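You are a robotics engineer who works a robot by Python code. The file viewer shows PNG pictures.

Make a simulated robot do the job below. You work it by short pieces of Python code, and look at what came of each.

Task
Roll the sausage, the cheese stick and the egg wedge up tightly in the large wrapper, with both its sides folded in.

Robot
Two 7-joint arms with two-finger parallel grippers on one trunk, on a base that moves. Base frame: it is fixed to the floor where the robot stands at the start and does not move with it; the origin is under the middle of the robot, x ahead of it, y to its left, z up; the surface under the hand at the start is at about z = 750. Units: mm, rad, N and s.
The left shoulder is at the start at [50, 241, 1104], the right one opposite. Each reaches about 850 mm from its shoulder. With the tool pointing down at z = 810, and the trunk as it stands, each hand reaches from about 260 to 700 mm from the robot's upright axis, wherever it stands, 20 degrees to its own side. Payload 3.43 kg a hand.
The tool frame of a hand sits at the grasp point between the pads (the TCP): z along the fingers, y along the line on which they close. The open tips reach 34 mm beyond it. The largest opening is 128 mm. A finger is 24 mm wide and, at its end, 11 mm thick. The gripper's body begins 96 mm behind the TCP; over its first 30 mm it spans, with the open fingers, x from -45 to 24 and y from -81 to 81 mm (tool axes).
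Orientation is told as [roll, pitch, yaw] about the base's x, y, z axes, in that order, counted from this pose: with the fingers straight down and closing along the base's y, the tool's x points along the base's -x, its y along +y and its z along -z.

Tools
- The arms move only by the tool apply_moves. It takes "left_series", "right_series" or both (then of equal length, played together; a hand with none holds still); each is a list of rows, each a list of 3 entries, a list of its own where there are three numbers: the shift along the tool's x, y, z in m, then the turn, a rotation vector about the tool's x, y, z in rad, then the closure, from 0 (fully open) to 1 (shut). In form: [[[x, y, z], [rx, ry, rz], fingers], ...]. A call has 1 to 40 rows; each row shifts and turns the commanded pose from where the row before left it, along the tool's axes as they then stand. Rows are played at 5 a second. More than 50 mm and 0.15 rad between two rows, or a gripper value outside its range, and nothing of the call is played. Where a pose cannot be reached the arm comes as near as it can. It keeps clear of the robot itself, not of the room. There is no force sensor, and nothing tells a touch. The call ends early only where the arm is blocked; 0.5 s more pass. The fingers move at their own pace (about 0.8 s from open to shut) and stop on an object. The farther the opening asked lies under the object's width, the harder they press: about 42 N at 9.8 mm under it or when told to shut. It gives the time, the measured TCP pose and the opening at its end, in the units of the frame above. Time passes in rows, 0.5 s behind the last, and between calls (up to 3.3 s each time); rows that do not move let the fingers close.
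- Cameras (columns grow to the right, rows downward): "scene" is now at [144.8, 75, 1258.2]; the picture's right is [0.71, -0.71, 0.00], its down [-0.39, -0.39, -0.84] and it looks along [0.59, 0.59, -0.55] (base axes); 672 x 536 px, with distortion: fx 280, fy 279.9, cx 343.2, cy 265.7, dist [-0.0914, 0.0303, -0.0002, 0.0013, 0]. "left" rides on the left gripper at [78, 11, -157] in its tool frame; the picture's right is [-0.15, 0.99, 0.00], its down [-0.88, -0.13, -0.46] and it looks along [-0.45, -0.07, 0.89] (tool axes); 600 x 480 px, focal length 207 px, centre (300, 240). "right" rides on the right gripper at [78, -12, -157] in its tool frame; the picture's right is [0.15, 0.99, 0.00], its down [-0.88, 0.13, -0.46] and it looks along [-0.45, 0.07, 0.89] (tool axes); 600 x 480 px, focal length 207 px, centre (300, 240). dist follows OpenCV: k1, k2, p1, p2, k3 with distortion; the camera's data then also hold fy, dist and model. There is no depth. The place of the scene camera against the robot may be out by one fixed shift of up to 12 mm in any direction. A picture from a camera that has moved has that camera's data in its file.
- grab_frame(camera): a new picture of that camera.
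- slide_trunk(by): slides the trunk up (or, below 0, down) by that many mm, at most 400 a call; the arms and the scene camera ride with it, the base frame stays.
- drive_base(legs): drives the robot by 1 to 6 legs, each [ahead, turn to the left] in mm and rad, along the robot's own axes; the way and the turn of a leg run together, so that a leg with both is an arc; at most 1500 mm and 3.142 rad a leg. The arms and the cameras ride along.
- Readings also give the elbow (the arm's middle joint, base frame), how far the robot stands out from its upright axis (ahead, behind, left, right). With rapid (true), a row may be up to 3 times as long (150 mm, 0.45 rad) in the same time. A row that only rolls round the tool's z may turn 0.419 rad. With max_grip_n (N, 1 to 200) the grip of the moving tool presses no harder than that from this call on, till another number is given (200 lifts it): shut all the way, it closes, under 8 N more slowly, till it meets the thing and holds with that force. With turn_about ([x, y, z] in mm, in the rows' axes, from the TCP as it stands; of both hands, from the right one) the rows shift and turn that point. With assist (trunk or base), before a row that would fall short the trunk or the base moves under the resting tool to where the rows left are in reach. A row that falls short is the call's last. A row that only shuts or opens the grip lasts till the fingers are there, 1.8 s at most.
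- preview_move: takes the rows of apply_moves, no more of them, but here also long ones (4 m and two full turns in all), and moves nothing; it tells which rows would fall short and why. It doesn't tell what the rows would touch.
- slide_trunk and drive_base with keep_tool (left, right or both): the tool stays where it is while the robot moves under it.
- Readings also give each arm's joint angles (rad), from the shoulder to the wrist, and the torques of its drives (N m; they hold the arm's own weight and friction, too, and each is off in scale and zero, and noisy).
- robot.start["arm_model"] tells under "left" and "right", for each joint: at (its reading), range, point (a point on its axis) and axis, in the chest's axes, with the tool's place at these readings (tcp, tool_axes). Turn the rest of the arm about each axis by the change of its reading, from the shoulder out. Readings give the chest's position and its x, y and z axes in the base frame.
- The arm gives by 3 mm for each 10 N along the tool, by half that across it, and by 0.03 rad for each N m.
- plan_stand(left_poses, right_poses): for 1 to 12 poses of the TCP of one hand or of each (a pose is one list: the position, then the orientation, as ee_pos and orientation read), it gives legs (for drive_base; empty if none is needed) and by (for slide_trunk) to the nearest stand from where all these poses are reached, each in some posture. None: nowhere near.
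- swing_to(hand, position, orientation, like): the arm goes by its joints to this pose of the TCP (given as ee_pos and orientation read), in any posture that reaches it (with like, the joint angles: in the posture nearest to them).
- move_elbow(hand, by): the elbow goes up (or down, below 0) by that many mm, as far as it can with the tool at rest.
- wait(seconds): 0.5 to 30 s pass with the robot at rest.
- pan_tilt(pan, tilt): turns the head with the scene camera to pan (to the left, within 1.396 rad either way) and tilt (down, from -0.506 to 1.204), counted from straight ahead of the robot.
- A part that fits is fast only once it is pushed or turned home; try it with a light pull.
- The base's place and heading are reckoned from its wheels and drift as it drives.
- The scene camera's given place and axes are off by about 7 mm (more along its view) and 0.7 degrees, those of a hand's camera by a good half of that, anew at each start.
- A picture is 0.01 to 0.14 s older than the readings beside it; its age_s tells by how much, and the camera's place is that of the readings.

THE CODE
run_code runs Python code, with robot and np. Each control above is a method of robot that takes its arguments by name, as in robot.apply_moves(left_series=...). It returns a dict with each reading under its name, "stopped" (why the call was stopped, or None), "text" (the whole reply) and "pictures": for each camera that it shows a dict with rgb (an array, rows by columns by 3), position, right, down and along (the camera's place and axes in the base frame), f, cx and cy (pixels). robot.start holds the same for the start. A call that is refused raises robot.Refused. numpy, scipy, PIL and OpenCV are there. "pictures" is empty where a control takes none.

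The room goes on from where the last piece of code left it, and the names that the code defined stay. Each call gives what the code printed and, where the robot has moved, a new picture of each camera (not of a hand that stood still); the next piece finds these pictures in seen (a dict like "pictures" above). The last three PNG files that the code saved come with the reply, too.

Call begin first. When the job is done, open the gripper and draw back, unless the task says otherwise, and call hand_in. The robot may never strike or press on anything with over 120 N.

Request:
begin()

```text
The code runs in /workdir/runs/start0.
t: 0.0
left_ee_pos: [170.7, 602.8, 1054.3]
left_orientation: [0.0, 0.0, 0.0]
left_finger_gap: 128.0
left_joint angles: [0.883, 2.332, -0.812, 1.74, 2.058, -1.693, -0.382]
left_joint torques: [-1.35, 5.15, 4.37, -3.16, 0.05, -0.05, -0.01]
left_elbow: [-100.2, 474.6, 1245.7]
right_ee_pos: [370.3, 45.5, 1086.8]
right_orientation: [-0.001, 0.001, 0.0]
right_finger_gap: 128.0
right_joint angles: [1.918, 0.04, -1.26, 1.459, -1.241, 1.915, -1.611]
right_joint torques: [12.92, 1.64, 6.55, -1.21, -0.36, 0.01, 0.2]
right_elbow: [341.1, -234.3, 1215.5]
trunk travel left (down, up): [-275.0, 126.0]
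robot x, y, heading: [-0.5, 1.1, 0.001]
stands out: [417.0, 280.0, 684.0, 299.0]
chest position: [0.5, 0.2, 1102.7]
chest axes: [[1.0, 0.0, 0.0], [0.0, 1.0, 0.0], [0.0, 0.0, 1.0]]
head pan, tilt: [0.787, 0.578]
at 0 s; pictures: scene, right, left
```

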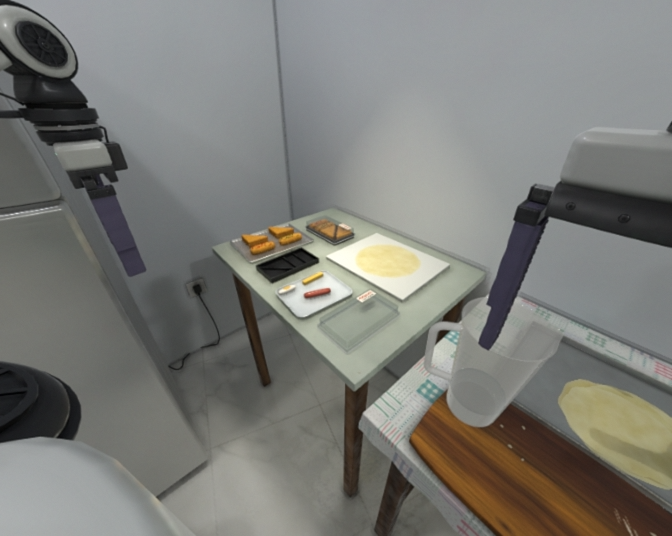

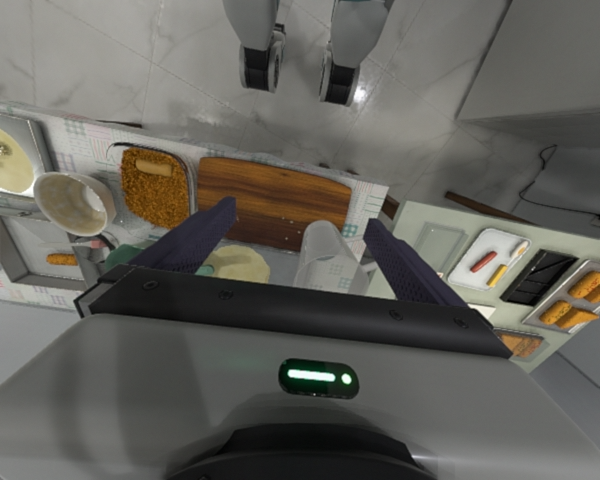

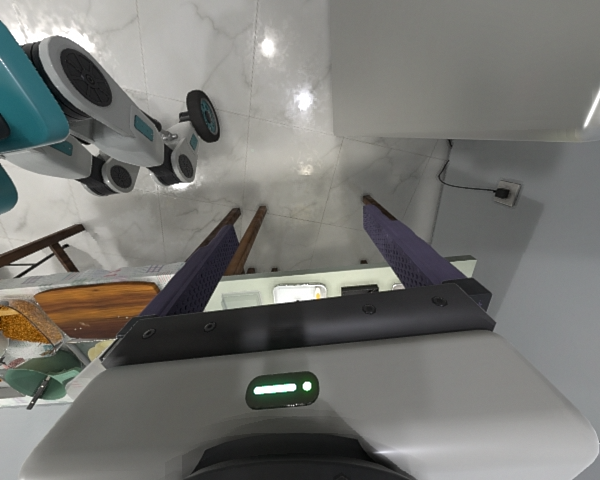

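```python
import json
s=robot.start
for k,v in s.items():
    if k not in ('pictures','text'):
        print(k, v)
for k,p in s['pictures'].items():
    print(k, {a:(b if a!='rgb' else b.shape) for a,b in p.items()})
from PIL import Image
im=Image.fromarray(s['pictures']['scene']['rgb'])
im.crop((200,180,500,400)).resize((1500,1100),Image.LANCZOS).save('a.png')
print([m for m in dir(robot) if not m.startswith('_')])
```

```text
stopped None
t 0.0
left_ee_pos [170.7, 602.8, 1054.3]
left_orientation [0.0, 0.0, 0.0]
left_finger_gap 128.0
left_joint angles [0.883, 2.332, -0.812, 1.74, 2.058, -1.693, -0.382]
left_joint torques [-1.35, 5.15, 4.37, -3.16, 0.05, -0.05, -0.01]
left_elbow [-100.2, 474.6, 1245.7]
right_ee_pos [370.3, 45.5, 1086.8]
right_orientation [-0.001, 0.001, 0.0]
right_finger_gap 128.0
right_joint angles [1.918, 0.04, -1.26, 1.459, -1.241, 1.915, -1.611]
right_joint torques [12.92, 1.64, 6.55, -1.21, -0.36, 0.01, 0.2]
right_elbow [341.1, -234.3, 1215.5]
trunk travel left (down, up) [-275.0, 126.0]
robot x, y, heading [-0.5, 1.1, 0.001]
stands out [417.0, 280.0, 684.0, 299.0]
chest position [0.5, 0.2, 1102.7]
chest axes [[1.0, 0.0, 0.0], [0.0, 1.0, 0.0], [0.0, 0.0, 1.0]]
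head pan, tilt [0.787, 0.578]
arm_model {'left': {'at': [0.88261, 2.33211, -0.8114, 1.74062, 2.05827, -1.69227, -0.38275], 'range': [[-1.15192, 2.96706], [-0.40143, 2.56563], [-2.56563, 2.56563], [0.03491, 2.51327], [-2.86234, 2.86234], [-2.00713, 2.00713], [-3.00197, 3.00197]], 'point': [[50.0, 176.8, 0.0], [50.0, 241.2, 0.0], [0.4, 308.5, 40.7], [-98.3, 475.6, 139.8], [-17.6, 527.1, 160.8], [170.2, 602.8, 185.5], [170.2, 602.8, 130.5]], 'axis': [[0.0, -1.0, 0.0], [0.6351, 0.0, 0.7724], [0.5329, -0.724, -0.4381], [-0.0756, 0.4749, -0.8768], [-0.9207, -0.3708, -0.1215], [0.3736, -0.9276, -0.0004], [-0.0001, -0.0005, 1.0]], 'slides': [False, False, False, False, False, False, False], 'tcp': [170.3, 602.9, -50.5], 'tool_axes': [[-1.0, -0.0002, -0.0001], [-0.0002, 1.0, 0.0005], [0.0001, 0.0005, -1.0]]}, 'right': {'at': [1.91812, 0.04014, -1.26013, 1.45857, -1.24163, 1.91393, -1.61059], 'range': [[-1.15192, 2.96706], [-0.40143, 2.56563], [-2.56563, 2.56563], [0.03491, 2.51327], [-2.86234, 2.86234], [-2.00713, 2.00713], [-3.00197, 3.00197]], 'point': [[50.0, -176.7, 0.0], [50.0, -241.1, 0.0], [137.4, -244.9, 31.6], [339.9, -234.5, 111.4], [362.3, -147.1, 149.8], [370.0, 44.8, 218.5], [370.0, 44.8, 163.5]], 'axis': [[0.0, -1.0, 0.0], [0.3404, 0.0, -0.9403], [0.9395, -0.0401, 0.3401], [-0.3356, -0.3054, 0.8911], [0.0375, 0.9409, 0.3366], [-0.9992, 0.0398, 0.0001], [-0.0001, 0.0001, -1.0]], 'slides': [False, False, False, False, False, False, False], 'tcp': [370.0, 44.8, -17.5], 'tool_axes': [[-1.0, -0.0001, 0.0001], [-0.0001, 1.0, 0.0001], [-0.0001, 0.0001, -1.0]]}}
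scene {'position': array([ 144.8,   75. , 1258.2]), 'right': array([ 0.7082, -0.706 ,  0.    ]), 'down': array([-0.386 , -0.3872, -0.8373]), 'along': array([ 0.5911,  0.593 , -0.5468]), 'f': 280.0, 'cx': 343.2, 'cy': 265.7, 'fy': 279.9, 'dist': array([-0.0914,  0.0303, -0.0002,  0.0013,  0.    ]), 'model': 'radial', 'age_s': 0.023, 'rgb': (536, 672, 3)}
right {'position': array([ 293. ,   31.2, 1242.1]), 'right': array([-1.466e-01,  9.892e-01, -3.000e-04]), 'down': array([0.8804, 0.1305, 0.4561]), 'along': array([ 0.4513,  0.0666, -0.8899]), 'f': 207.3, 'cx': 300.0, 'cy': 240.0, 'age_s': 0.026, 'rgb': (480, 600, 3)}
left {'position': array([  92.4,  614. , 1209.8]), 'right': array([ 0.1453,  0.9894, -0.0024]), 'down': array([ 0.8806, -0.1282,  0.4563]), 'along': array([ 0.4511, -0.0684, -0.8899]), 'f': 207.3, 'cx': 300.0, 'cy': 240.0, 'age_s': 0.042, 'rgb': (480, 600, 3)}
['Refused', 'start']
at 0 s; pictures: a.png
```

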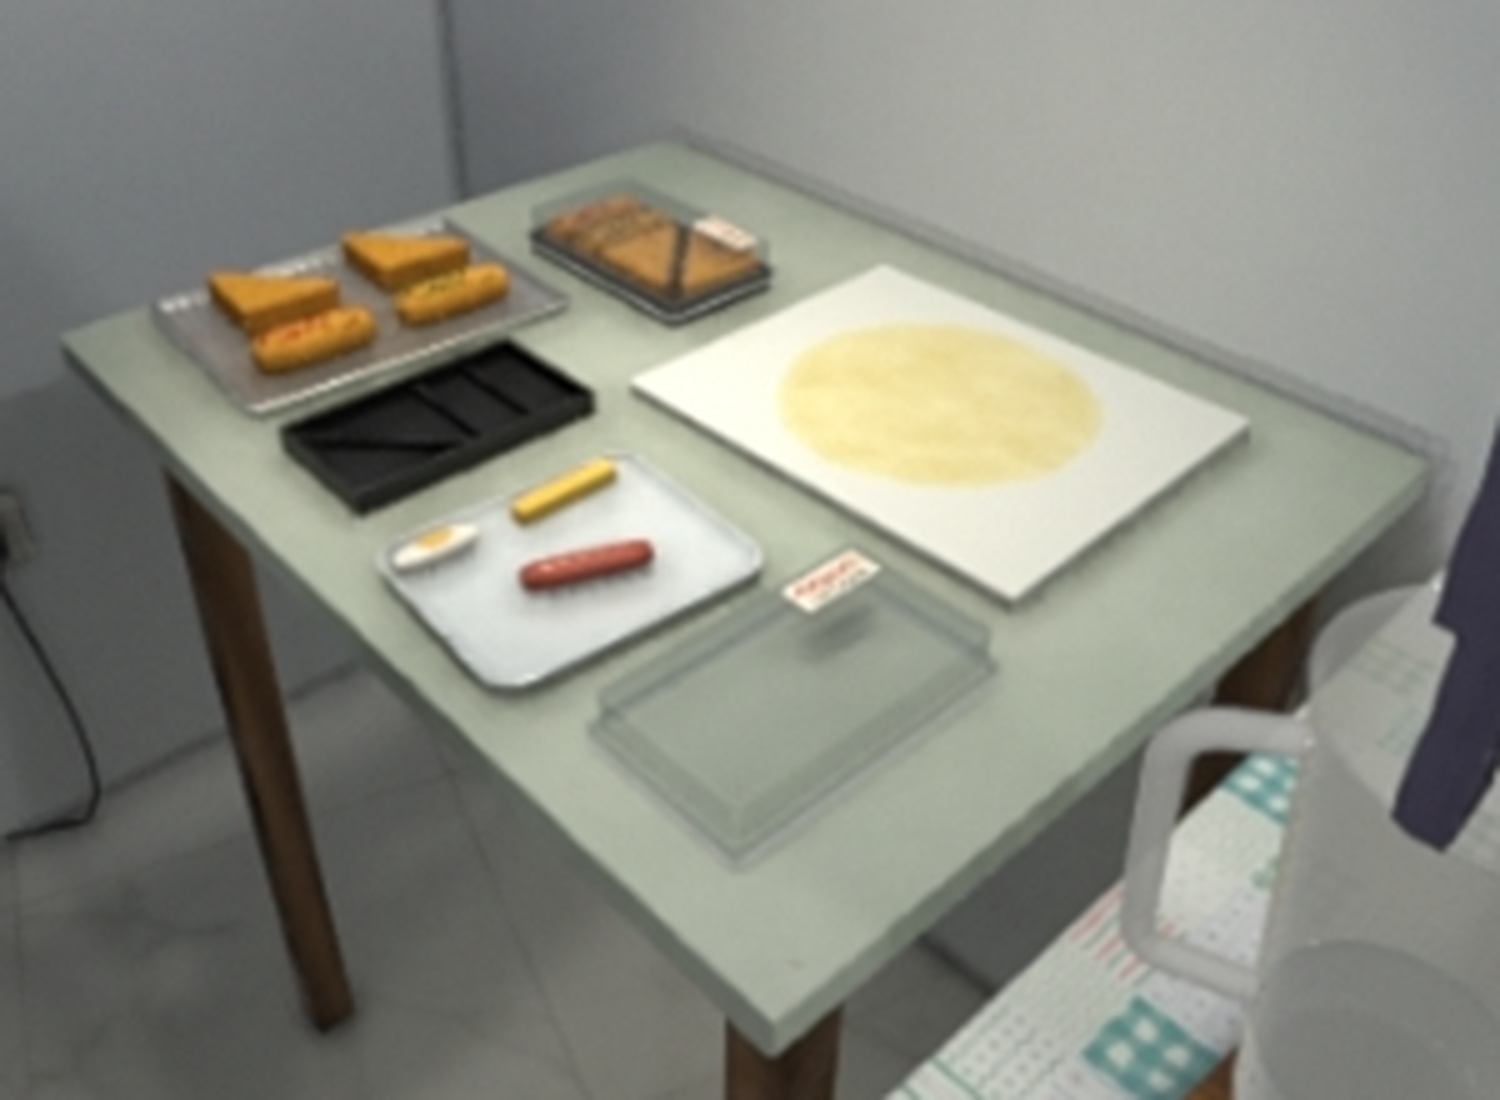

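```python
import cv2
from PIL import Image, ImageDraw
from scipy.spatial.transform import Rotation as Rot
np.set_printoptions(precision=3, suppress=True, linewidth=150)
def ray(p,u,v):
    if 'dist' in p and p.get('dist') is not None:
        K=np.array([[p['f'],0,p['cx']],[0,p.get('fy',p['f']),p['cy']],[0,0,1]])
        xy=cv2.undistortPointsIter(np.array([[[u,v]]],float),K,np.array(p['dist'],float),None,None,(3,100,1e-9))[0,0]
    else:
        xy=[(u-p['cx'])/p['f'],(v-p['cy'])/p['f']]
    d=p['along']+xy[0]*p['right']+xy[1]*p['down']
    return np.array(p['position'],float), d/np.linalg.norm(d)
def onz(p,u,v,z):
    o,d=ray(p,u,v); return o+d*(z-o[2])/d[2]
def proj(p,X):
    X=np.atleast_2d(np.array(X,float))-p['position']
    c=np.stack([X@p['right'],X@p['down'],X@p['along']],1)
    x=c[:,0]/c[:,2]; y=c[:,1]/c[:,2]
    if 'dist' in p and p.get('dist') is not None:
        k1,k2,p1,p2,k3=p['dist']; r2=x*x+y*y; g=1+k1*r2+k2*r2**2+k3*r2**3
        x,y=x*g+2*p1*x*y+p2*(r2+2*x*x), y*g+p1*(r2+2*y*y)+2*p2*x*y
    return np.stack([p['f']*x+p['cx'],p.get('fy',p['f'])*y+p['cy']],1)
def tri(obs):
    A=np.zeros((3,3));b=np.zeros(3);R=[]
    for p,u,v in obs:
        o,d=ray(p,u,v);M=np.eye(3)-np.outer(d,d);A+=M;b+=M@o;R.append((o,M))
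    X=np.linalg.solve(A,b)
    return X,[round(float(np.linalg.norm(M@(X-o))),1) for o,M in R]
def crop(p,box,name,s=4,grid=20):
    im=Image.fromarray(p['rgb']).crop(box); im=im.resize((im.width*s,im.height*s),Image.BICUBIC)
    if grid:
        d=ImageDraw.Draw(im)
        for u in range((box[0]//grid+1)*grid,box[2],grid):
            x=(u-box[0]+.5)*s; d.line([(x,0),(x,8)],fill=(255,0,0)); d.text((x+2,8),str(u),fill=(255,0,0))
        for v in range((box[1]//grid+1)*grid,box[3],grid):
            y=(v-box[1]+.5)*s; d.line([(0,y),(8,y)],fill=(255,0,0)); d.text((10,y-5),str(v),fill=(255,0,0))
    im.save(name)
def ortho(p,z,x0,x1,y0,y1,name=None,s=2.0,grid=50):
    # top view: up = +x, left = +y
    xs=np.arange(x1,x0,-1/s); ys=np.arange(y1,y0,-1/s)
    X,Y=np.meshgrid(xs,ys,indexing='ij')
    P=np.stack([X.ravel(),Y.ravel(),np.full(X.size,z)],1)
    uv=proj(p,P).astype(np.float32)
    c=(P-p['position'])@p['along']; uv[c<=1]=-100
    img=cv2.remap(p['rgb'],uv[:,0].reshape(X.shape),uv[:,1].reshape(X.shape),cv2.INTER_CUBIC)
    im=Image.fromarray(img)
    if grid:
        d=ImageDraw.Draw(im)
        gx=np.arange(np.ceil(x0/grid)*grid,x1,grid); gy=np.arange(np.ceil(y0/grid)*grid,y1,grid)
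        for x in gx:
            d.text((2,(x1-x)*s-5),'%d'%x,fill=(255,0,0))
            for y in gy:
                cx,cy=(y1-y)*s,(x1-x)*s
                d.line([(cx-3,cy),(cx+3,cy)],fill=(255,0,0)); d.line([(cx,cy-3),(cx,cy+3)],fill=(255,0,0))
        for y in gy: d.text(((y1-y)*s-8,2),'%d'%y,fill=(255,0,0))
    if name: im.save(name)
    return im
S0=robot.start['pictures']
r=robot.pan_tilt(pan=-0.3,tilt=0.8); print(r['text'])
p1=robot.grab_frame(camera='scene'); print(p1.keys()); 
p1=p1['pictures']['scene']; Image.fromarray(p1['rgb']).save('a.png')
r=robot.pan_tilt(pan=1.39,tilt=0.7)
p2=robot.grab_frame(camera='scene')['pictures']['scene']; Image.fromarray(p2['rgb']).save('b.png')
r=robot.pan_tilt(pan=0.75,tilt=0.6)
ortho(S0['scene'],750,300,1200,100,1300,'c.png',s=1,grid=100)
```

```text
t: 1.7
left_ee_pos: [170.7, 602.8, 1054.3]
left_orientation: [0.0, 0.0, 0.0]
left_finger_gap: 128.0
left_joint angles: [0.883, 2.332, -0.812, 1.74, 2.058, -1.693, -0.382]
left_joint torques: [-1.32, 5.19, 4.32, -3.08, 0.04, -0.04, -0.04]
left_elbow: [-100.2, 474.6, 1245.7]
right_ee_pos: [370.2, 45.5, 1086.8]
right_orientation: [-0.001, 0.001, 0.0]
right_finger_gap: 128.0
right_joint angles: [1.918, 0.04, -1.26, 1.459, -1.241, 1.915, -1.611]
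right_joint torques: [13.03, 1.85, 6.47, -1.15, -0.37, -0.03, 0.24]
right_elbow: [341.1, -234.3, 1215.5]
trunk travel left (down, up): [-275.0, 126.0]
robot x, y, heading: [-0.5, 1.1, 0.001]
stands out: [417.0, 280.0, 684.0, 299.0]
chest position: [0.5, 0.2, 1102.7]
chest axes: [[1.0, 0.0, 0.0], [0.0, 1.0, 0.0], [0.0, 0.0, 1.0]]
head pan, tilt: [-0.3, 0.799]
dict_keys(['stopped', 'text', 'taken', 'pictures'])
at 5 s; pictures: scene, a.png, b.png, c.png
```

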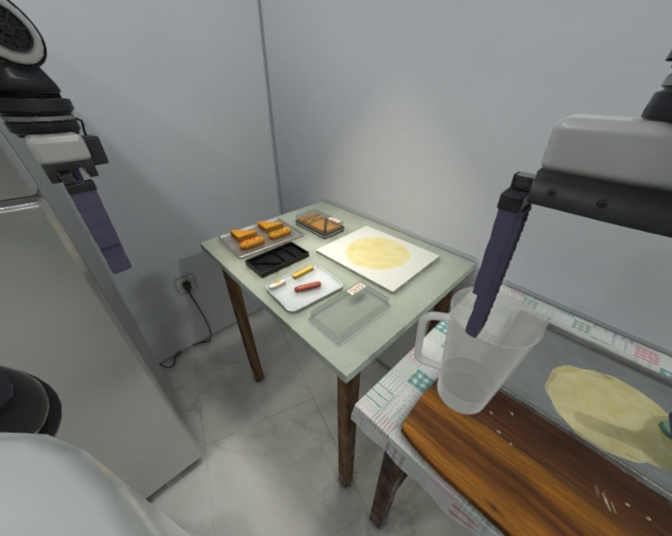

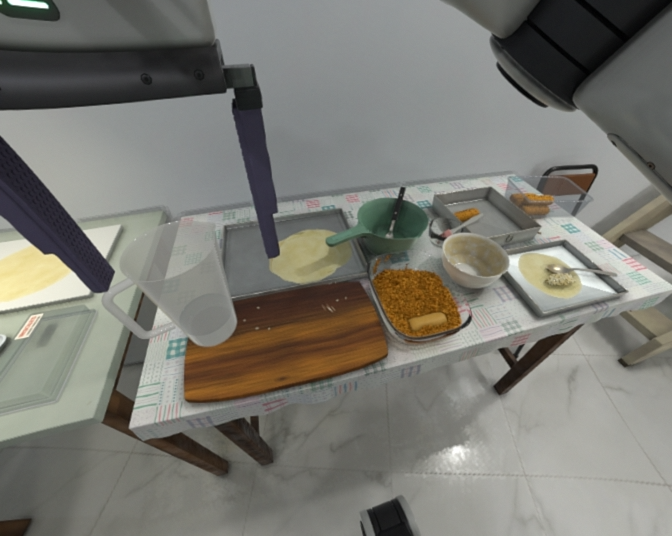

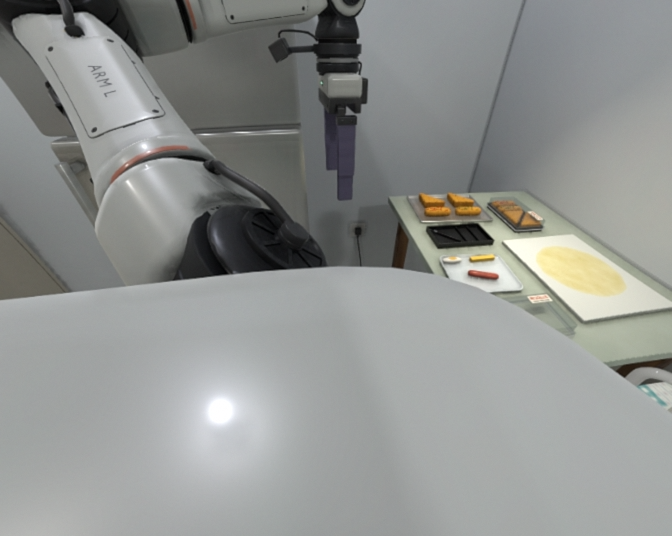

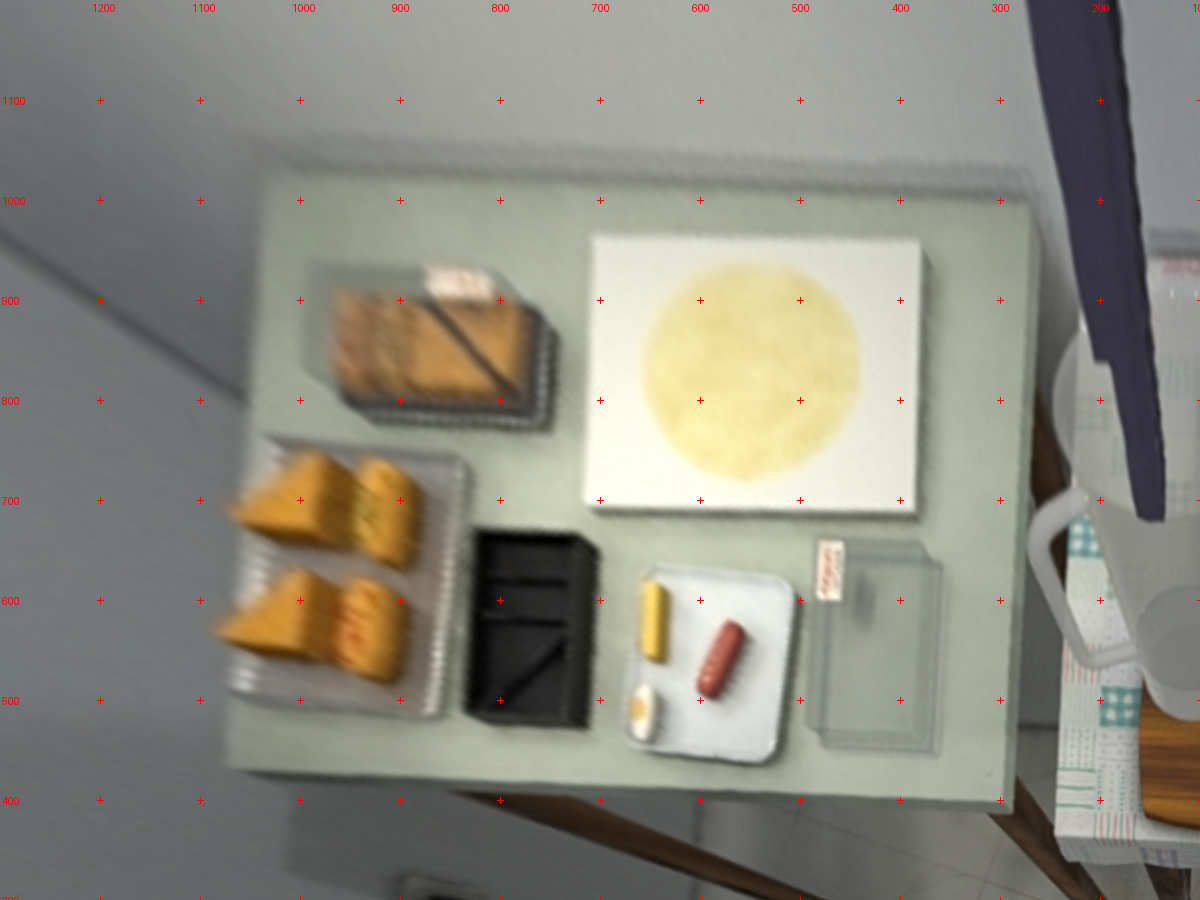

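```python
p=S0['scene']
for n,(u,v) in dict(fridge_corner=(207,462),fridge_b=(158,497),leg1=(351,497),leg2=(267,385),leg3=(381,533),wallfoot=(240,330),wallfoot2=(170,370)).items():
    print(n,onz(p,u,v,0))
p=S0['left']
for n,(u,v) in dict(fridge_corner=(334,136),fr2=(334,10),legs=(367,196),leg1=(262,207),leg3=(237,210),wheel=(203,115),wheel2=(181,170),wheel3=(121,177),wall=(440,200)).items():
    print(n,onz(p,u,v,0), onz(p,u,v,70))
ortho(p1,750,200,1100,-1200,400,'a.png',s=0.8,grid=100)
ortho(S0['left'],0,-700,800,-400,1500,'b.png',s=0.6,grid=100)
ortho(S0['right'],0,-700,800,-900,1500,'c.png',s=0.5,grid=100)
```

```text
fridge_corner [ 78.523 795.917   0.   ]
fridge_b [-105.476  808.167    0.   ]
leg1 [415.284 306.824   0.   ]
leg2 [455.237 931.499   0.   ]
leg3 [413.152 162.769   0.   ]
wallfoot [ 542.705 1375.326    0.   ]
wallfoot2 [ 118.409 1370.83     0.   ]
fridge_corner [128.227 784.995   0.   ] [126.154 775.101  70.   ]
fr2 [-342.553  818.538    0.   ] [-317.386  806.703   70.   ]
legs [473.586 955.293   0.   ] [451.53  935.545  70.   ]
leg1 [449.874 325.591   0.   ] [429.191 342.279  70.   ]
leg3 [446.401 170.038   0.   ] [425.918 195.726  70.   ]
wheel [-61.312 142.045   0.   ] [-52.418 169.353  70.   ]
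wheel2 [174.014 -74.18    0.   ] [169.291 -34.362  70.   ]
wheel3 [ 160.775 -427.581    0.   ] [ 156.818 -367.315   70.   ]
wall [ 560.862 1385.314    0.   ] [ 533.756 1340.685   70.   ]
at 5 s; pictures: a.png, b.png, c.png
```

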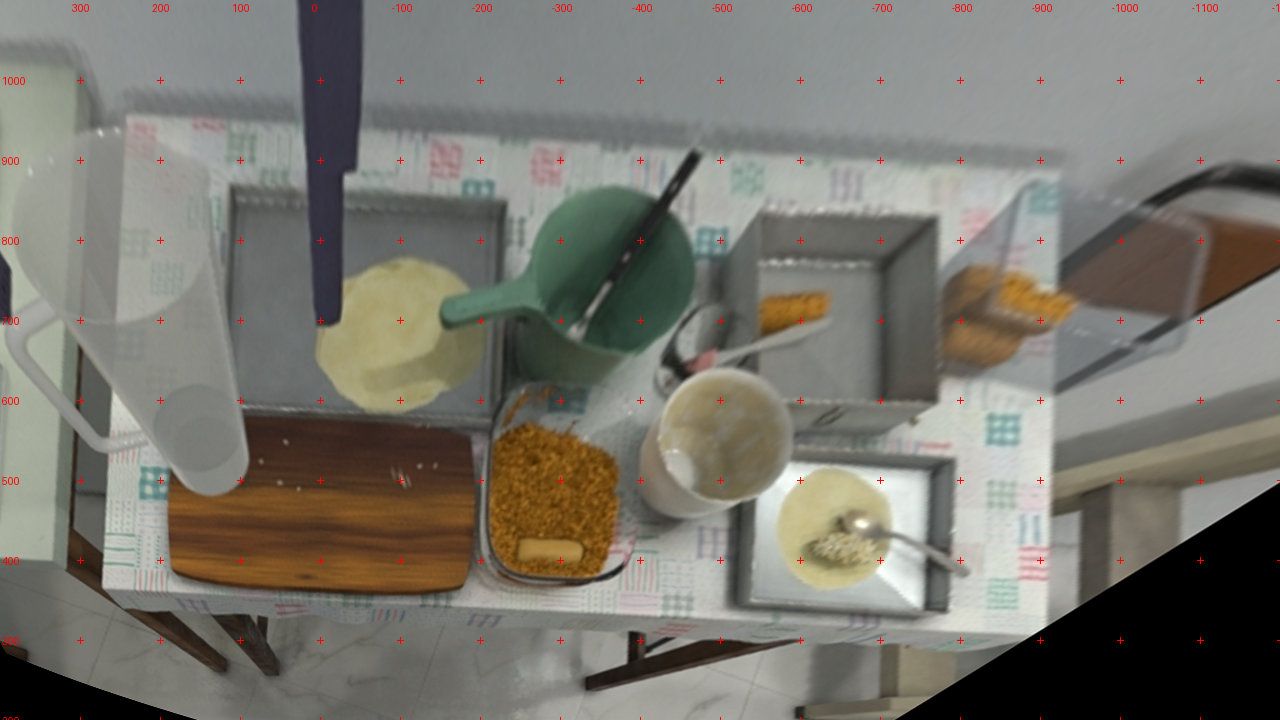

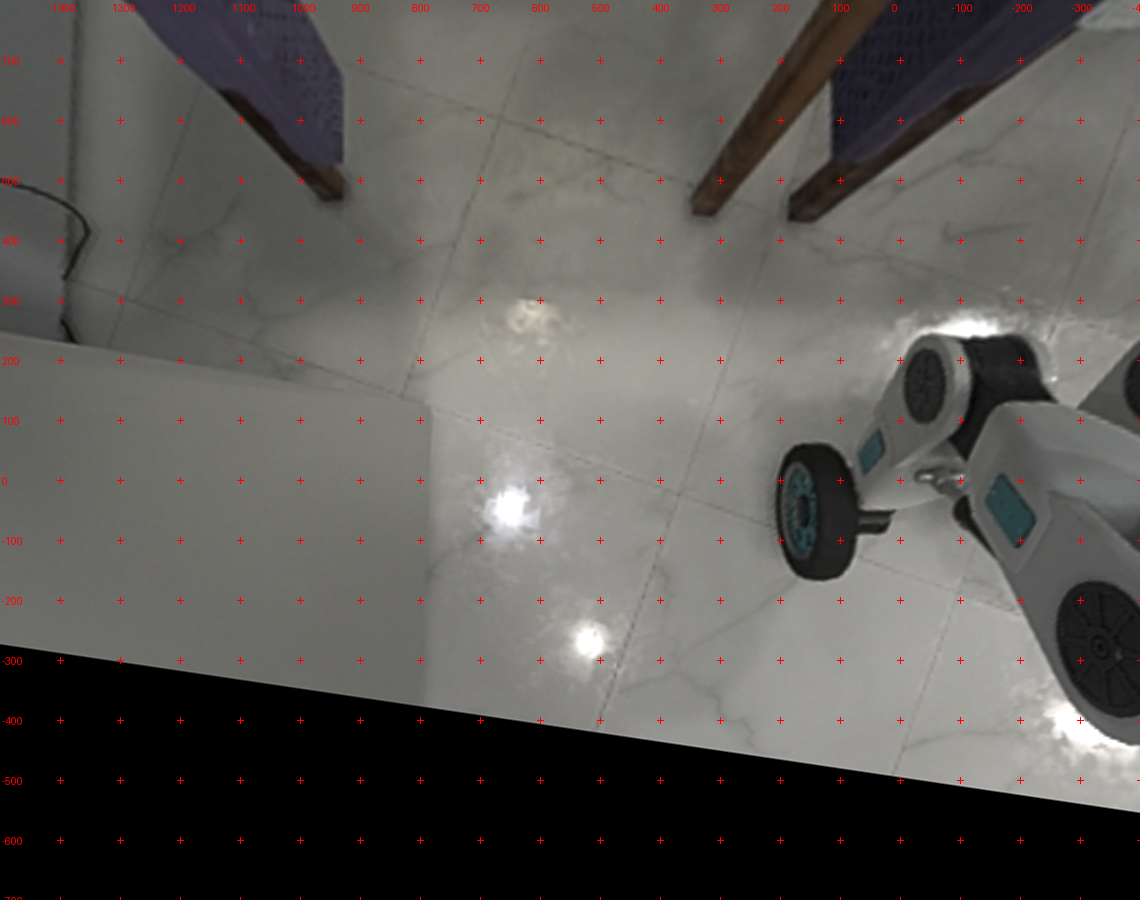

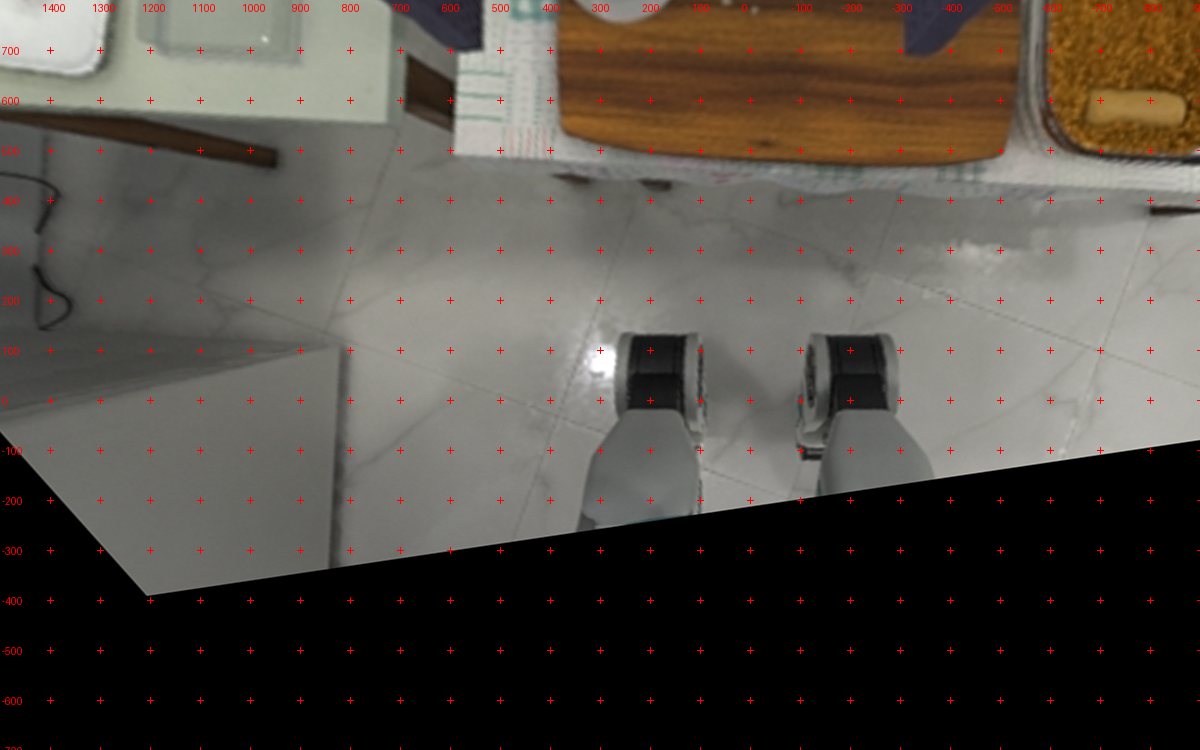

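```python
R0=np.diag([-1.,1,-1])
def o2R(o): return Rot.from_euler('xyz',o).as_matrix()@R0
def R2o(R): return Rot.from_matrix(R@R0.T).as_euler('xyz')
AM=robot.start['arm_model']
def fk(h,q):
    m=AM[h]; R=np.eye(3); t=np.zeros(3); pts=[]; axs=[]
    for i in range(7):
        a=np.array(m['axis'][i]); a=a/np.linalg.norm(a); p=np.array(m['point'][i])
        pts.append(R@p+t); axs.append(R@a)
        Ri=Rot.from_rotvec(a*(q[i]-m['at'][i])).as_matrix()
        t=R@(p-Ri@p)+t; R=R@Ri
    return R@np.array(m['tcp'])+t, R@np.array(m['tool_axes']).T, np.array(pts), np.array(axs)
def ik(h,P,R,q0,w_el=0,el=None,it=200):
    q=np.array(q0,float); rg=np.array(AM[h]['range']); 
    for k in range(it):
        p,Rc,pts,axs=fk(h,q)
        e=np.r_[(P-p)/300, Rot.from_matrix(R@Rc.T).as_rotvec()]
        if np.linalg.norm(e)<1e-4: break
        J=np.vstack([np.cross(axs,p-pts).T/300,axs.T])
        dq=J.T@np.linalg.solve(J@J.T+1e-3*np.eye(6),e)
        dq*=min(1,0.3/np.abs(dq).max())
        q=np.clip(q+dq,rg[:,0]+.03,rg[:,1]-.03)
    return q,np.linalg.norm(e)
def iks(h,P,R,n=40,seed=0):
    rs=np.random.RandomState(seed); rg=np.array(AM[h]['range']); out=[]
    for i in range(n):
        q,e=ik(h,P,R,rs.uniform(rg[:,0],rg[:,1]),it=60)
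        if e<2e-3: out.append(q)
    return out
for h,sg in (('left',1),('right',-1)):
    sols=iks(h,np.array([380,sg*150,-100.]),R0,40)
    sols.sort(key=lambda q:abs(fk(h,q)[2][3][1]))
    for q in sols: print(h,q,fk(h,q)[2][3])
```

```text
left [ 2.445  0.601 -2.15   1.98  -0.924  1.328 -2.057] [228.543 402.607 196.35 ]
left [ 1.59   0.651 -1.13   1.979 -1.365  1.977 -1.768] [307.25  414.748  13.565]
left [ 1.59   0.651 -1.13   1.979 -1.365  1.977 -1.768] [307.25  414.749  13.565]
left [ 1.59   0.651 -1.13   1.979 -1.365  1.977 -1.768] [307.25  414.749  13.566]
left [ 1.59   0.651 -1.13   1.979 -1.365  1.977 -1.768] [307.25  414.749  13.567]
left [ 1.59   0.651 -1.13   1.979 -1.365  1.977 -1.768] [307.249 414.75   13.569]
left [ 1.591  0.652 -1.13   1.98   1.777 -1.977  1.374] [307.23  414.768  13.683]
left [ 1.591  0.652 -1.13   1.98   1.777 -1.977  1.374] [307.23  414.769  13.685]
left [ 1.591  0.652 -1.13   1.98   1.777 -1.977  1.374] [307.23  414.77   13.686]
left [ 1.591  0.652 -1.13   1.98   1.777 -1.977  1.374] [307.229 414.77   13.687]
left [ 1.803  0.706 -1.384  1.98  -1.267  1.804 -1.815] [291.213 427.206  60.822]
left [ 1.88   0.714 -1.475  1.98  -1.234  1.746 -1.835] [285.062 429.079  76.999]
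left [-1.122  2.426  1.502  1.98   1.971 -1.645  1.267] [273.166 429.389 106.139]
right [ 2.446  0.601 -2.15   1.98  -0.923  1.328 -2.057] [ 228.48  -402.528  196.426]
right [ 1.591  0.652 -1.13   1.98  -1.364  1.977 -1.767] [ 307.211 -414.747   13.584]
right [ 1.591  0.652 -1.13   1.98  -1.364  1.977 -1.767] [ 307.211 -414.748   13.584]
right [ 1.591  0.652 -1.13   1.98  -1.364  1.977 -1.767] [ 307.211 -414.748   13.585]
right [ 1.591  0.652 -1.13   1.98  -1.364  1.977 -1.767] [ 307.21  -414.748   13.586]
right [ 1.591  0.652 -1.13   1.98  -1.364  1.977 -1.767] [ 307.21  -414.749   13.588]
right [ 1.591  0.652 -1.13   1.979  1.777 -1.977  1.374] [ 307.173 -414.794   13.704]
right [ 1.591  0.652 -1.13   1.979  1.777 -1.977  1.374] [ 307.173 -414.795   13.707]
right [ 1.591  0.652 -1.13   1.979  1.777 -1.977  1.374] [ 307.173 -414.795   13.707]
right [ 1.591  0.652 -1.13   1.979  1.777 -1.977  1.374] [ 307.172 -414.795   13.709]
right [ 1.804  0.706 -1.384  1.98  -1.267  1.803 -1.815] [ 291.131 -427.21    60.947]
right [ 1.88   0.714 -1.474  1.98  -1.233  1.747 -1.834] [ 285.037 -429.058   76.974]
right [-1.122  2.426  1.503  1.98   1.971 -1.645  1.267] [ 273.178 -429.402  105.996]
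at 5 s; pictures: none, as the robot has not moved
```

```python
ST={k:v for k,v in robot.start.items() if k not in('pictures','text','arm_model')}
GR={'left':0.0,'right':0.0}
CMD={}
def upd(r):
    for k,v in r.items():
        if k not in('pictures','text'): ST[k]=v
    return r
def meas(h): return np.array(ST[h+'_ee_pos'],float), o2R(ST[h+'_orientation'])
def show(h=None):
    for k in ([h] if h else ['left','right']):
        print(k,ST[k+'_ee_pos'],ST[k+'_orientation'],'gap',ST[k+'_finger_gap'],'elb',ST[k+'_elbow'],'q',ST[k+'_joint angles'])
    if ST.get('stopped'): print('STOPPED',ST['stopped'])
def rows_from(P,R,poses):
    rows=[]
    for (P2,R2,g) in poses:
        rows.append([list(map(float,R.T@(P2-P)/1000)),list(map(float,Rot.from_matrix(R.T@R2).as_rotvec())),float(g)])
        P,R=P2,R2
    return rows
def interp(P,R,g,P2,R2,g2,step=25,astep=0.1,n=None):
    rv=Rot.from_matrix(R.T@R2).as_rotvec()
    if n is None: n=max(1,int(np.ceil(np.linalg.norm(P2-P)/step)),int(np.ceil(np.linalg.norm(rv)/astep)))
    return [(P+(P2-P)*k/n,R@Rot.from_rotvec(rv*k/n).as_matrix(),g+(g2-g)*k/n) for k in range(1,n+1)]
def play(left=None,right=None,**kw):
    # absolute pose lists; start from measured pose
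    L={'left':left,'right':right}; L={h:list(v) for h,v in L.items() if v}
    n=max(len(v) for v in L.values())
    for h in L: L[h]+= [L[h][-1]]*(n-len(L[h]))
    i=0
    while i<n:
        a={}
        for h in L:
            P,R=CMD.get(h) or meas(h)
            a[h+'_series']=rows_from(P,R,L[h][i:i+40])
        r=upd(robot.apply_moves(**a,**kw))
        for h in L:
            e=L[h][min(i+39,n-1)]; CMD[h]=(e[0],e[1]); GR[h]=e[2]
        if r['stopped']:
            print('STOPPED:',r['stopped']); 
            for h in L: CMD.pop(h,None)
            return r
        i+=40
    return r
def cur(h): return CMD.get(h) or meas(h)
def path(h,wps,step=25,astep=0.1):
    P,R=cur(h); g=GR[h]; out=[]
    for w in wps:
        P2=np.array(w[0],float) if w[0] is not None else P
        R2=w[1] if len(w)>1 and w[1] is not None else R
        g2=w[2] if len(w)>2 and w[2] is not None else g
        out+=interp(P,R,g,P2,R2,g2,step,astep); P,R,g=P2,R2,g2
    return out
def go(h,P,R=None,g=None,step=25,astep=0.1,**kw):
    return play(**{h:path(h,[(P,R,g)],step,astep)},**kw)
r=go('right',[380,-130,1080],R0); show(); print(r['text'])
r=go('left',[330,480,1070],R0); show()
```

```text
left [170.6, 602.9, 1054.3] [0.0, 0.0, 0.0] gap 128.0 elb [-97.2, 479.4, 1240.9] q [0.881, 2.332, -0.81, 1.738, 2.059, -1.695, -0.384]
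right [380.5, -128.5, 1079.8] [0.001, 0.001, 0.002] gap 128.0 elb [279.4, -399.5, 1236.9] q [2.086, 0.611, -1.501, 1.815, -1.061, 1.806, -1.862]
t: 7.3
left_ee_pos: [170.6, 602.9, 1054.3]
left_orientation: [0.0, 0.0, 0.0]
left_finger_gap: 128.0
left_joint angles: [0.881, 2.332, -0.81, 1.738, 2.059, -1.695, -0.384]
left_joint torques: [-1.48, 5.51, 4.3, -2.97, 0.02, 0.01, -0.03]
left_elbow: [-97.2, 479.4, 1240.9]
right_ee_pos: [380.5, -128.5, 1079.8]
right_orientation: [0.001, 0.001, 0.002]
right_finger_gap: 128.0
right_joint angles: [2.086, 0.611, -1.501, 1.815, -1.061, 1.806, -1.862]
right_joint torques: [11.89, -1.5, 5.88, -2.05, -0.39, 0.13, 0.23]
right_elbow: [279.4, -399.5, 1236.9]
right joints allow a turn about the tool's z of: [5.411, -1.222]
trunk travel left (down, up): [-275.0, 126.0]
robot x, y, heading: [-0.5, 1.1, 0.001]
stands out: [425.0, 280.0, 684.0, 462.0]
chest position: [-1.1, -0.3, 1103.8]
chest axes: [[1.0, 0.0, 0.0], [0.0, 1.0, -0.0001], [0.0, 0.0001, 1.0]]
head pan, tilt: [0.75, 0.599]
left [328.7, 479.4, 1067.9] [0.001, 0.002, 0.0] gap 128.0 elb [29.8, 499.3, 1275.7] q [0.223, 2.164, -0.07, 1.766, 2.173, -1.63, 0.124]
right [380.5, -128.2, 1079.9] [-0.001, 0.001, 0.0] gap 128.0 elb [282.2, -402.7, 1234.8] q [2.086, 0.607, -1.501, 1.813, -1.061, 1.808, -1.861]
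at 9 s; pictures: scene, right, left
```

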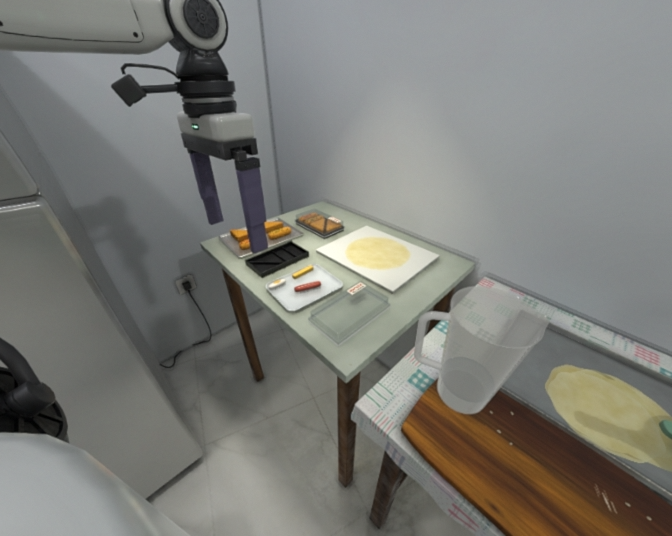

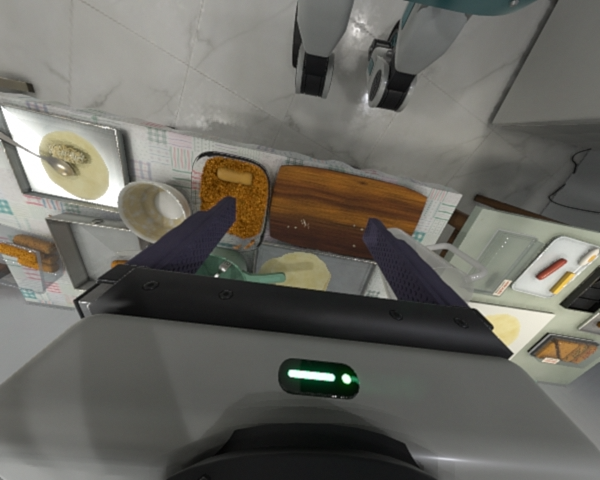

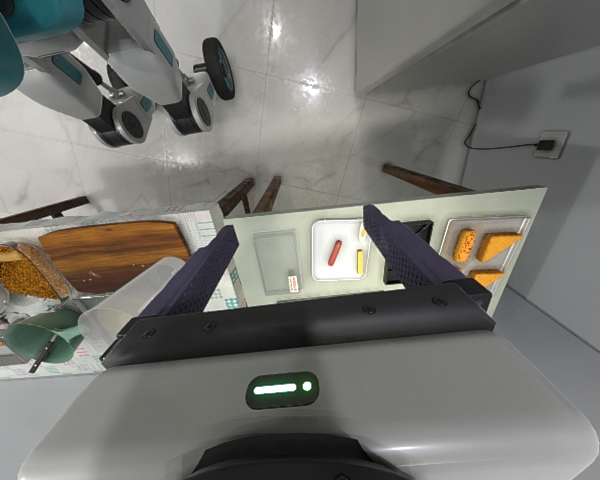

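```python
PL1=seen['left']; PR1=seen['right']; PS1=seen['scene']
r=go('left',[250,480,1030],o2R([-0.5,0.45,0.0])); show('left')
PL2=r['pictures']['left'] if 'left' in r['pictures'] else robot.grab_frame(camera='left')['pictures']['left']
print(r['pictures'].keys())
crop(PL2,(0,0,600,300),'a.png',s=2)
```

```text
left [249.4, 479.7, 1029.3] [-0.498, 0.451, 0.005] gap 128.0 elb [45.8, 525.0, 1227.1] q [0.187, 1.993, -0.297, 1.527, 2.457, -1.981, 0.044]
dict_keys([])
at 11 s; pictures: scene, left, a.png
```

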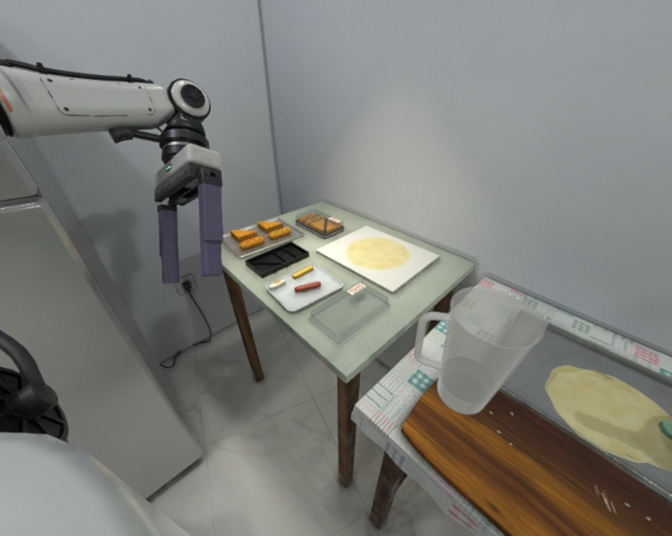

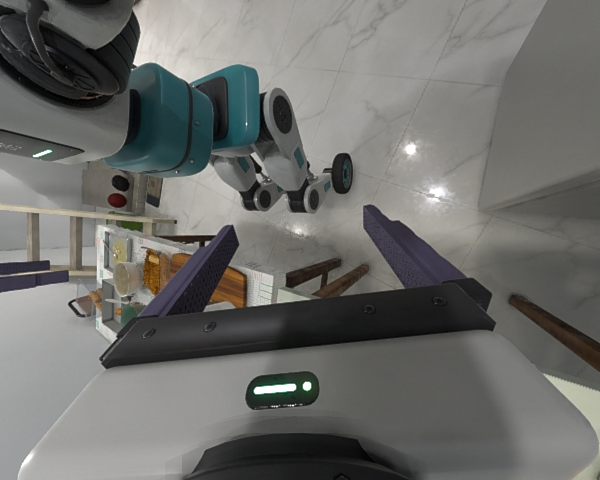

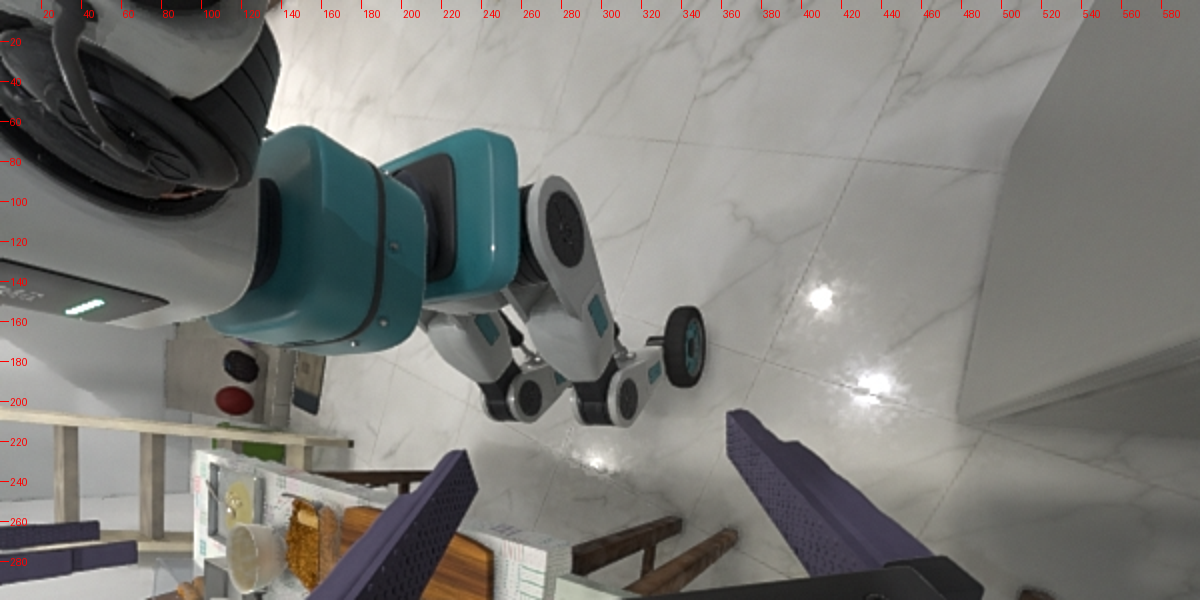

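```python
def ony(p,u,v,y):
    o,d=ray(p,u,v); return o+d*(y-o[1])/d[1]
for n,(u,v),ys in [('torso front',(170,176),(-50,0,60)),('torso front low',(195,173),(0,60,100)),('chest front',(70,163),(-50,0,50)),('knee',(313,213),(130,170)),('hip rear',(245,66),(100,150)),('torso rear',(152,63),(100,150)),('wheel',(342,174),(180,220))]:
    print(n,[ony(PL2,u,v,y) for y in ys])
print('fridge',onz(PL2,479,210,0),onz(PL2,505,75,0),onz(PL2,545,0,0),onz(PL1,356,94,0))
print('legs',onz(PL2,366,268,0),onz(PL2,512,298,0),onz(PL2,338,262,0))
print('table corner FR',tri([(S0['scene'],355,385),(PL1,225,218),(PR1,473,203)]))
print('table corner FL',tri([(S0['scene'],212.5,249),(PL1,548,187)]))
print('sausage',tri([(S0['scene'],317.3,292.5),(PL1,335,253),(PR1,551,270)]))
r=go('left',[340,430,1070],R0); show('left')
r=upd(robot.swing_to(hand='left',position=[390,130,1080],orientation=[0,0,0],like=[2.086,0.607,-1.501,1.813,2.08,-1.808,1.28])); CMD.pop('left',None); print(r['text'])
```

```text
torso front [array([135.402, -50.   , 851.09 ]), array([143.704,   0.   , 878.073]), array([153.667,  60.   , 910.452])]
torso front low [array([119.613,   0.   , 810.273]), array([132.137,  60.   , 849.861]), array([140.486, 100.   , 876.253])]
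chest front [array([ 154.458,  -50.   , 1042.723]), array([ 161.209,    0.   , 1054.108]), array([ 167.96 ,   50.   , 1065.493])]
knee [array([185.473, 130.   , 297.305]), array([190.256, 170.   , 378.843])]
hip rear [array([-184.422,  100.   ,  740.045]), array([-138.996,  150.   ,  787.703])]
torso rear [array([-38.549, 100.   , 969.804]), array([ -8.833, 150.   , 992.72 ])]
wheel [array([-43.625, 180.   ,  84.918]), array([-14.375, 220.   , 199.17 ])]
fridge [118.782 791.062   0.   ] [-436.388  810.409    0.   ] [-685.935  894.826    0.   ] [119.284 789.394   0.   ]
legs [457.654 340.191   0.   ] [479.45  940.034   0.   ] [450.233 176.213   0.   ]
table corner FR (array([393.536, 289.422, 759.089]), [2.2, 8.9, 9.4])
table corner FL (array([ 423.882, 1009.114,  772.71 ]), [7.6, 7.6])
sausage (array([511.719, 537.487, 796.151]), [5.7, 3.3, 2.8])
left [340.4, 429.2, 1069.2] [0.002, -0.001, -0.003] gap 128.0 elb [46.9, 482.7, 1294.4] q [0.131, 2.234, 0.038, 1.845, 2.251, -1.559, 0.237]
t: 17.4
left_ee_pos: [390.6, 129.5, 1079.3]
left_orientation: [-0.004, 0.002, -0.001]
left_finger_gap: 128.0
left_joint angles: [2.04, 0.599, -1.463, 1.778, 2.046, -1.838, 1.267]
left_joint torques: [10.53, -0.84, 4.37, -2.98, 0.1, -0.11, 0.0]
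left_elbow: [288.4, 397.4, 1224.2]
right_ee_pos: [380.7, -128.2, 1079.7]
right_orientation: [-0.001, 0.001, 0.0]
right_finger_gap: 128.0
right_joint angles: [2.075, 0.609, -1.492, 1.815, -1.068, 1.812, -1.855]
right_joint torques: [11.8, -0.91, 5.9, -1.89, -0.31, -0.02, 0.23]
right_elbow: [282.4, -403.9, 1235.2]
trunk travel left (down, up): [-275.0, 126.0]
robot x, y, heading: [-0.5, 1.1, 0.001]
stands out: [435.0, 280.0, 461.0, 462.0]
chest position: [-0.2, 1.3, 1104.0]
chest axes: [[1.0, 0.0, -0.0001], [0.0, 1.0, -0.0001], [0.0001, 0.0001, 1.0]]
head pan, tilt: [0.75, 0.599]
at 17 s; pictures: scene, left
```

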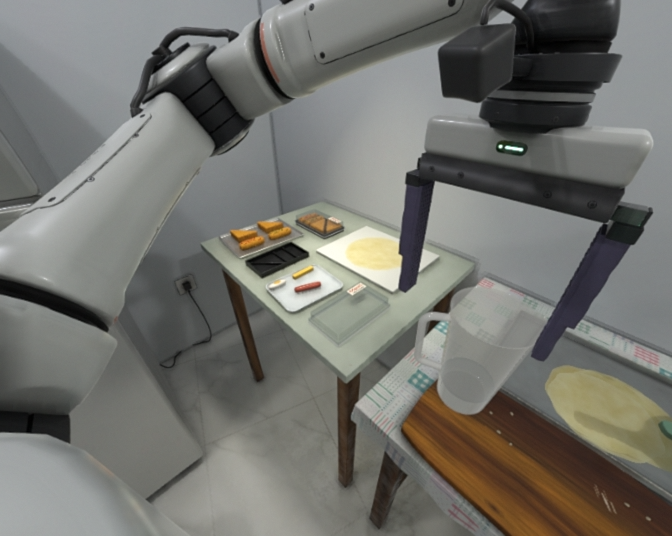

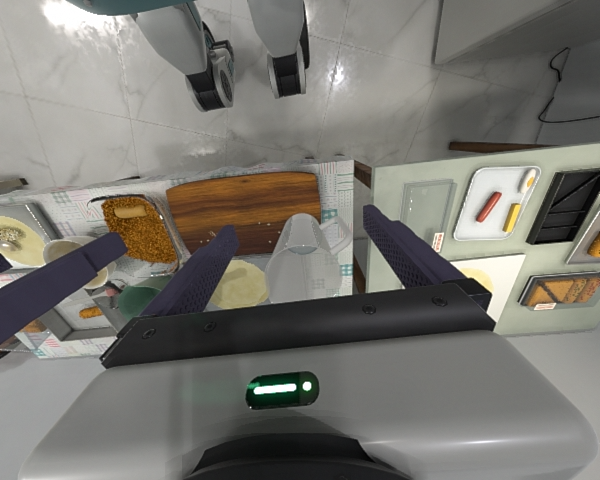

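```python
PL3=seen['left']; PS3=seen['scene']
print('table FR',tri([(PS3,347,376),(PL3,373,166),(PL1,225,218)]))
print('sausage',tri([(PS3,307.5,287),(PL3,489,207),(PL1,335,253)]))
print('board NL',tri([(PS3,316.5,249.5),(PL3,525.5,254.5)]))
print('jug rim', tri([(PS3,449,312),(PL3,343,262)]))
circ=[(50,241,62),(50,-241,62),(341,200,62),(200,225,55),(370,50,50),(380,-150,100),(0,120,110),(0,-120,110),(-50,180,60),(-100,180,40),(-200,80,80),(-200,-80,80),(-130,100,80),(-130,-100,80)]
low=[(20,70,90),(20,-70,90),(-200,80,80),(-200,-80,80),(-100,90,90),(-100,-90,90)]
legs_=[(135,130,62),(135,-130,62),(-20,185,60),(-20,-185,60)]
def boxd(x,y,x0,x1,y0,y1): 
    dx=np.maximum(np.maximum(x0-x,x-x1),0); dy=np.maximum(np.maximum(y0-y,y-y1),0); return np.hypot(dx,dy)
def traj(legs,s=(0,0,0),n=25):
    x,y,t=s; T=[]
    for a,b in legs:
        for k in range(n):
            x+=a/n*np.cos(t+b/n/2); y+=a/n*np.sin(t+b/n/2); t+=b/n; T.append((x,y,t))
    return np.array(T)
def clear(T):
    def W(c): return T[:,0]+c[0]*np.cos(T[:,2])-c[1]*np.sin(T[:,2]), T[:,1]+c[0]*np.sin(T[:,2])+c[1]*np.cos(T[:,2])
    f=min((boxd(*W(c),-450,119,790,1400)-c[2]).min() for c in circ)
    t=min(min((boxd(*W(c),398,1000,290,1010)-c[2]).min(),(boxd(*W(c),335,950,-900,270)-c[2]).min()) for c in low)
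    l=min(min((np.hypot(W(c)[0]-a,W(c)[1]-b)-c[2]-25).min() for a,b in[(455,338),(450,175),(479,940)]) for c in legs_)
    return f,t,l
from scipy.optimize import minimize
best=[]
for goal in [(230,510,0),(230,540,-0.03),(250,530,0)]:
    bb=None
    for th in np.arange(0.5,1.6,0.05):
        for L in np.arange(0,400,25):
            e=traj([(L,goal[2]-th)],(0,0,th))[-1]
            d=(goal[1]-e[1])/np.sin(th); b=goal[0]-e[0]-d*np.cos(th)
            legs=[(b,0),(0,th),(d,0),(L,goal[2]-th)]
            if b<-450 or d<0: continue
            c=clear(traj(legs))
            if bb is None or min(c)>bb[0]: bb=(min(c),c,legs)
    print(goal,bb)
```

```text
table FR (array([397.554, 290.82 , 762.678]), [3.7, 2.1, 4.0])
sausage (array([515.688, 539.377, 788.908]), [6.6, 2.8, 3.9])
board NL (array([679.884, 691.109, 766.094]), [2.3, 2.3])
jug rim (array([537.933, 184.847, 909.096]), [5.3, 5.3])
(230, 510, 0) (np.float64(-6.836117064827178), (np.float64(-6.836117064827178), np.float64(15.651509420890193), np.float64(8.805761604343687)), [(np.float64(-317.4473357601822), 0), (0, np.float64(0.7500000000000002)), (np.float64(748.196889482255), 0), (np.int64(0), np.float64(-0.7500000000000002))])
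(230, 540, -0.03) (np.float64(-34.2701602600487), (np.float64(-34.2701602600487), np.float64(12.210708722480092), np.float64(27.96296936809901)), [(np.float64(-244.37800365808607), 0), (0, np.float64(0.8500000000000003)), (np.float64(718.7729059686593), 0), (np.int64(0), np.float64(-0.8800000000000003))])
(250, 530, 0) (np.float64(-16.635371194035898), (np.float64(-16.635371194035898), np.float64(-0.2847243725037174), np.float64(6.496649845415931)), [(np.float64(-447.180916874441), 0), (0, np.float64(0.6500000000000001)), (np.float64(875.7632276214194), 0), (np.int64(0), np.float64(-0.6500000000000001))])
at 17 s; pictures: none, as the robot has not moved
```

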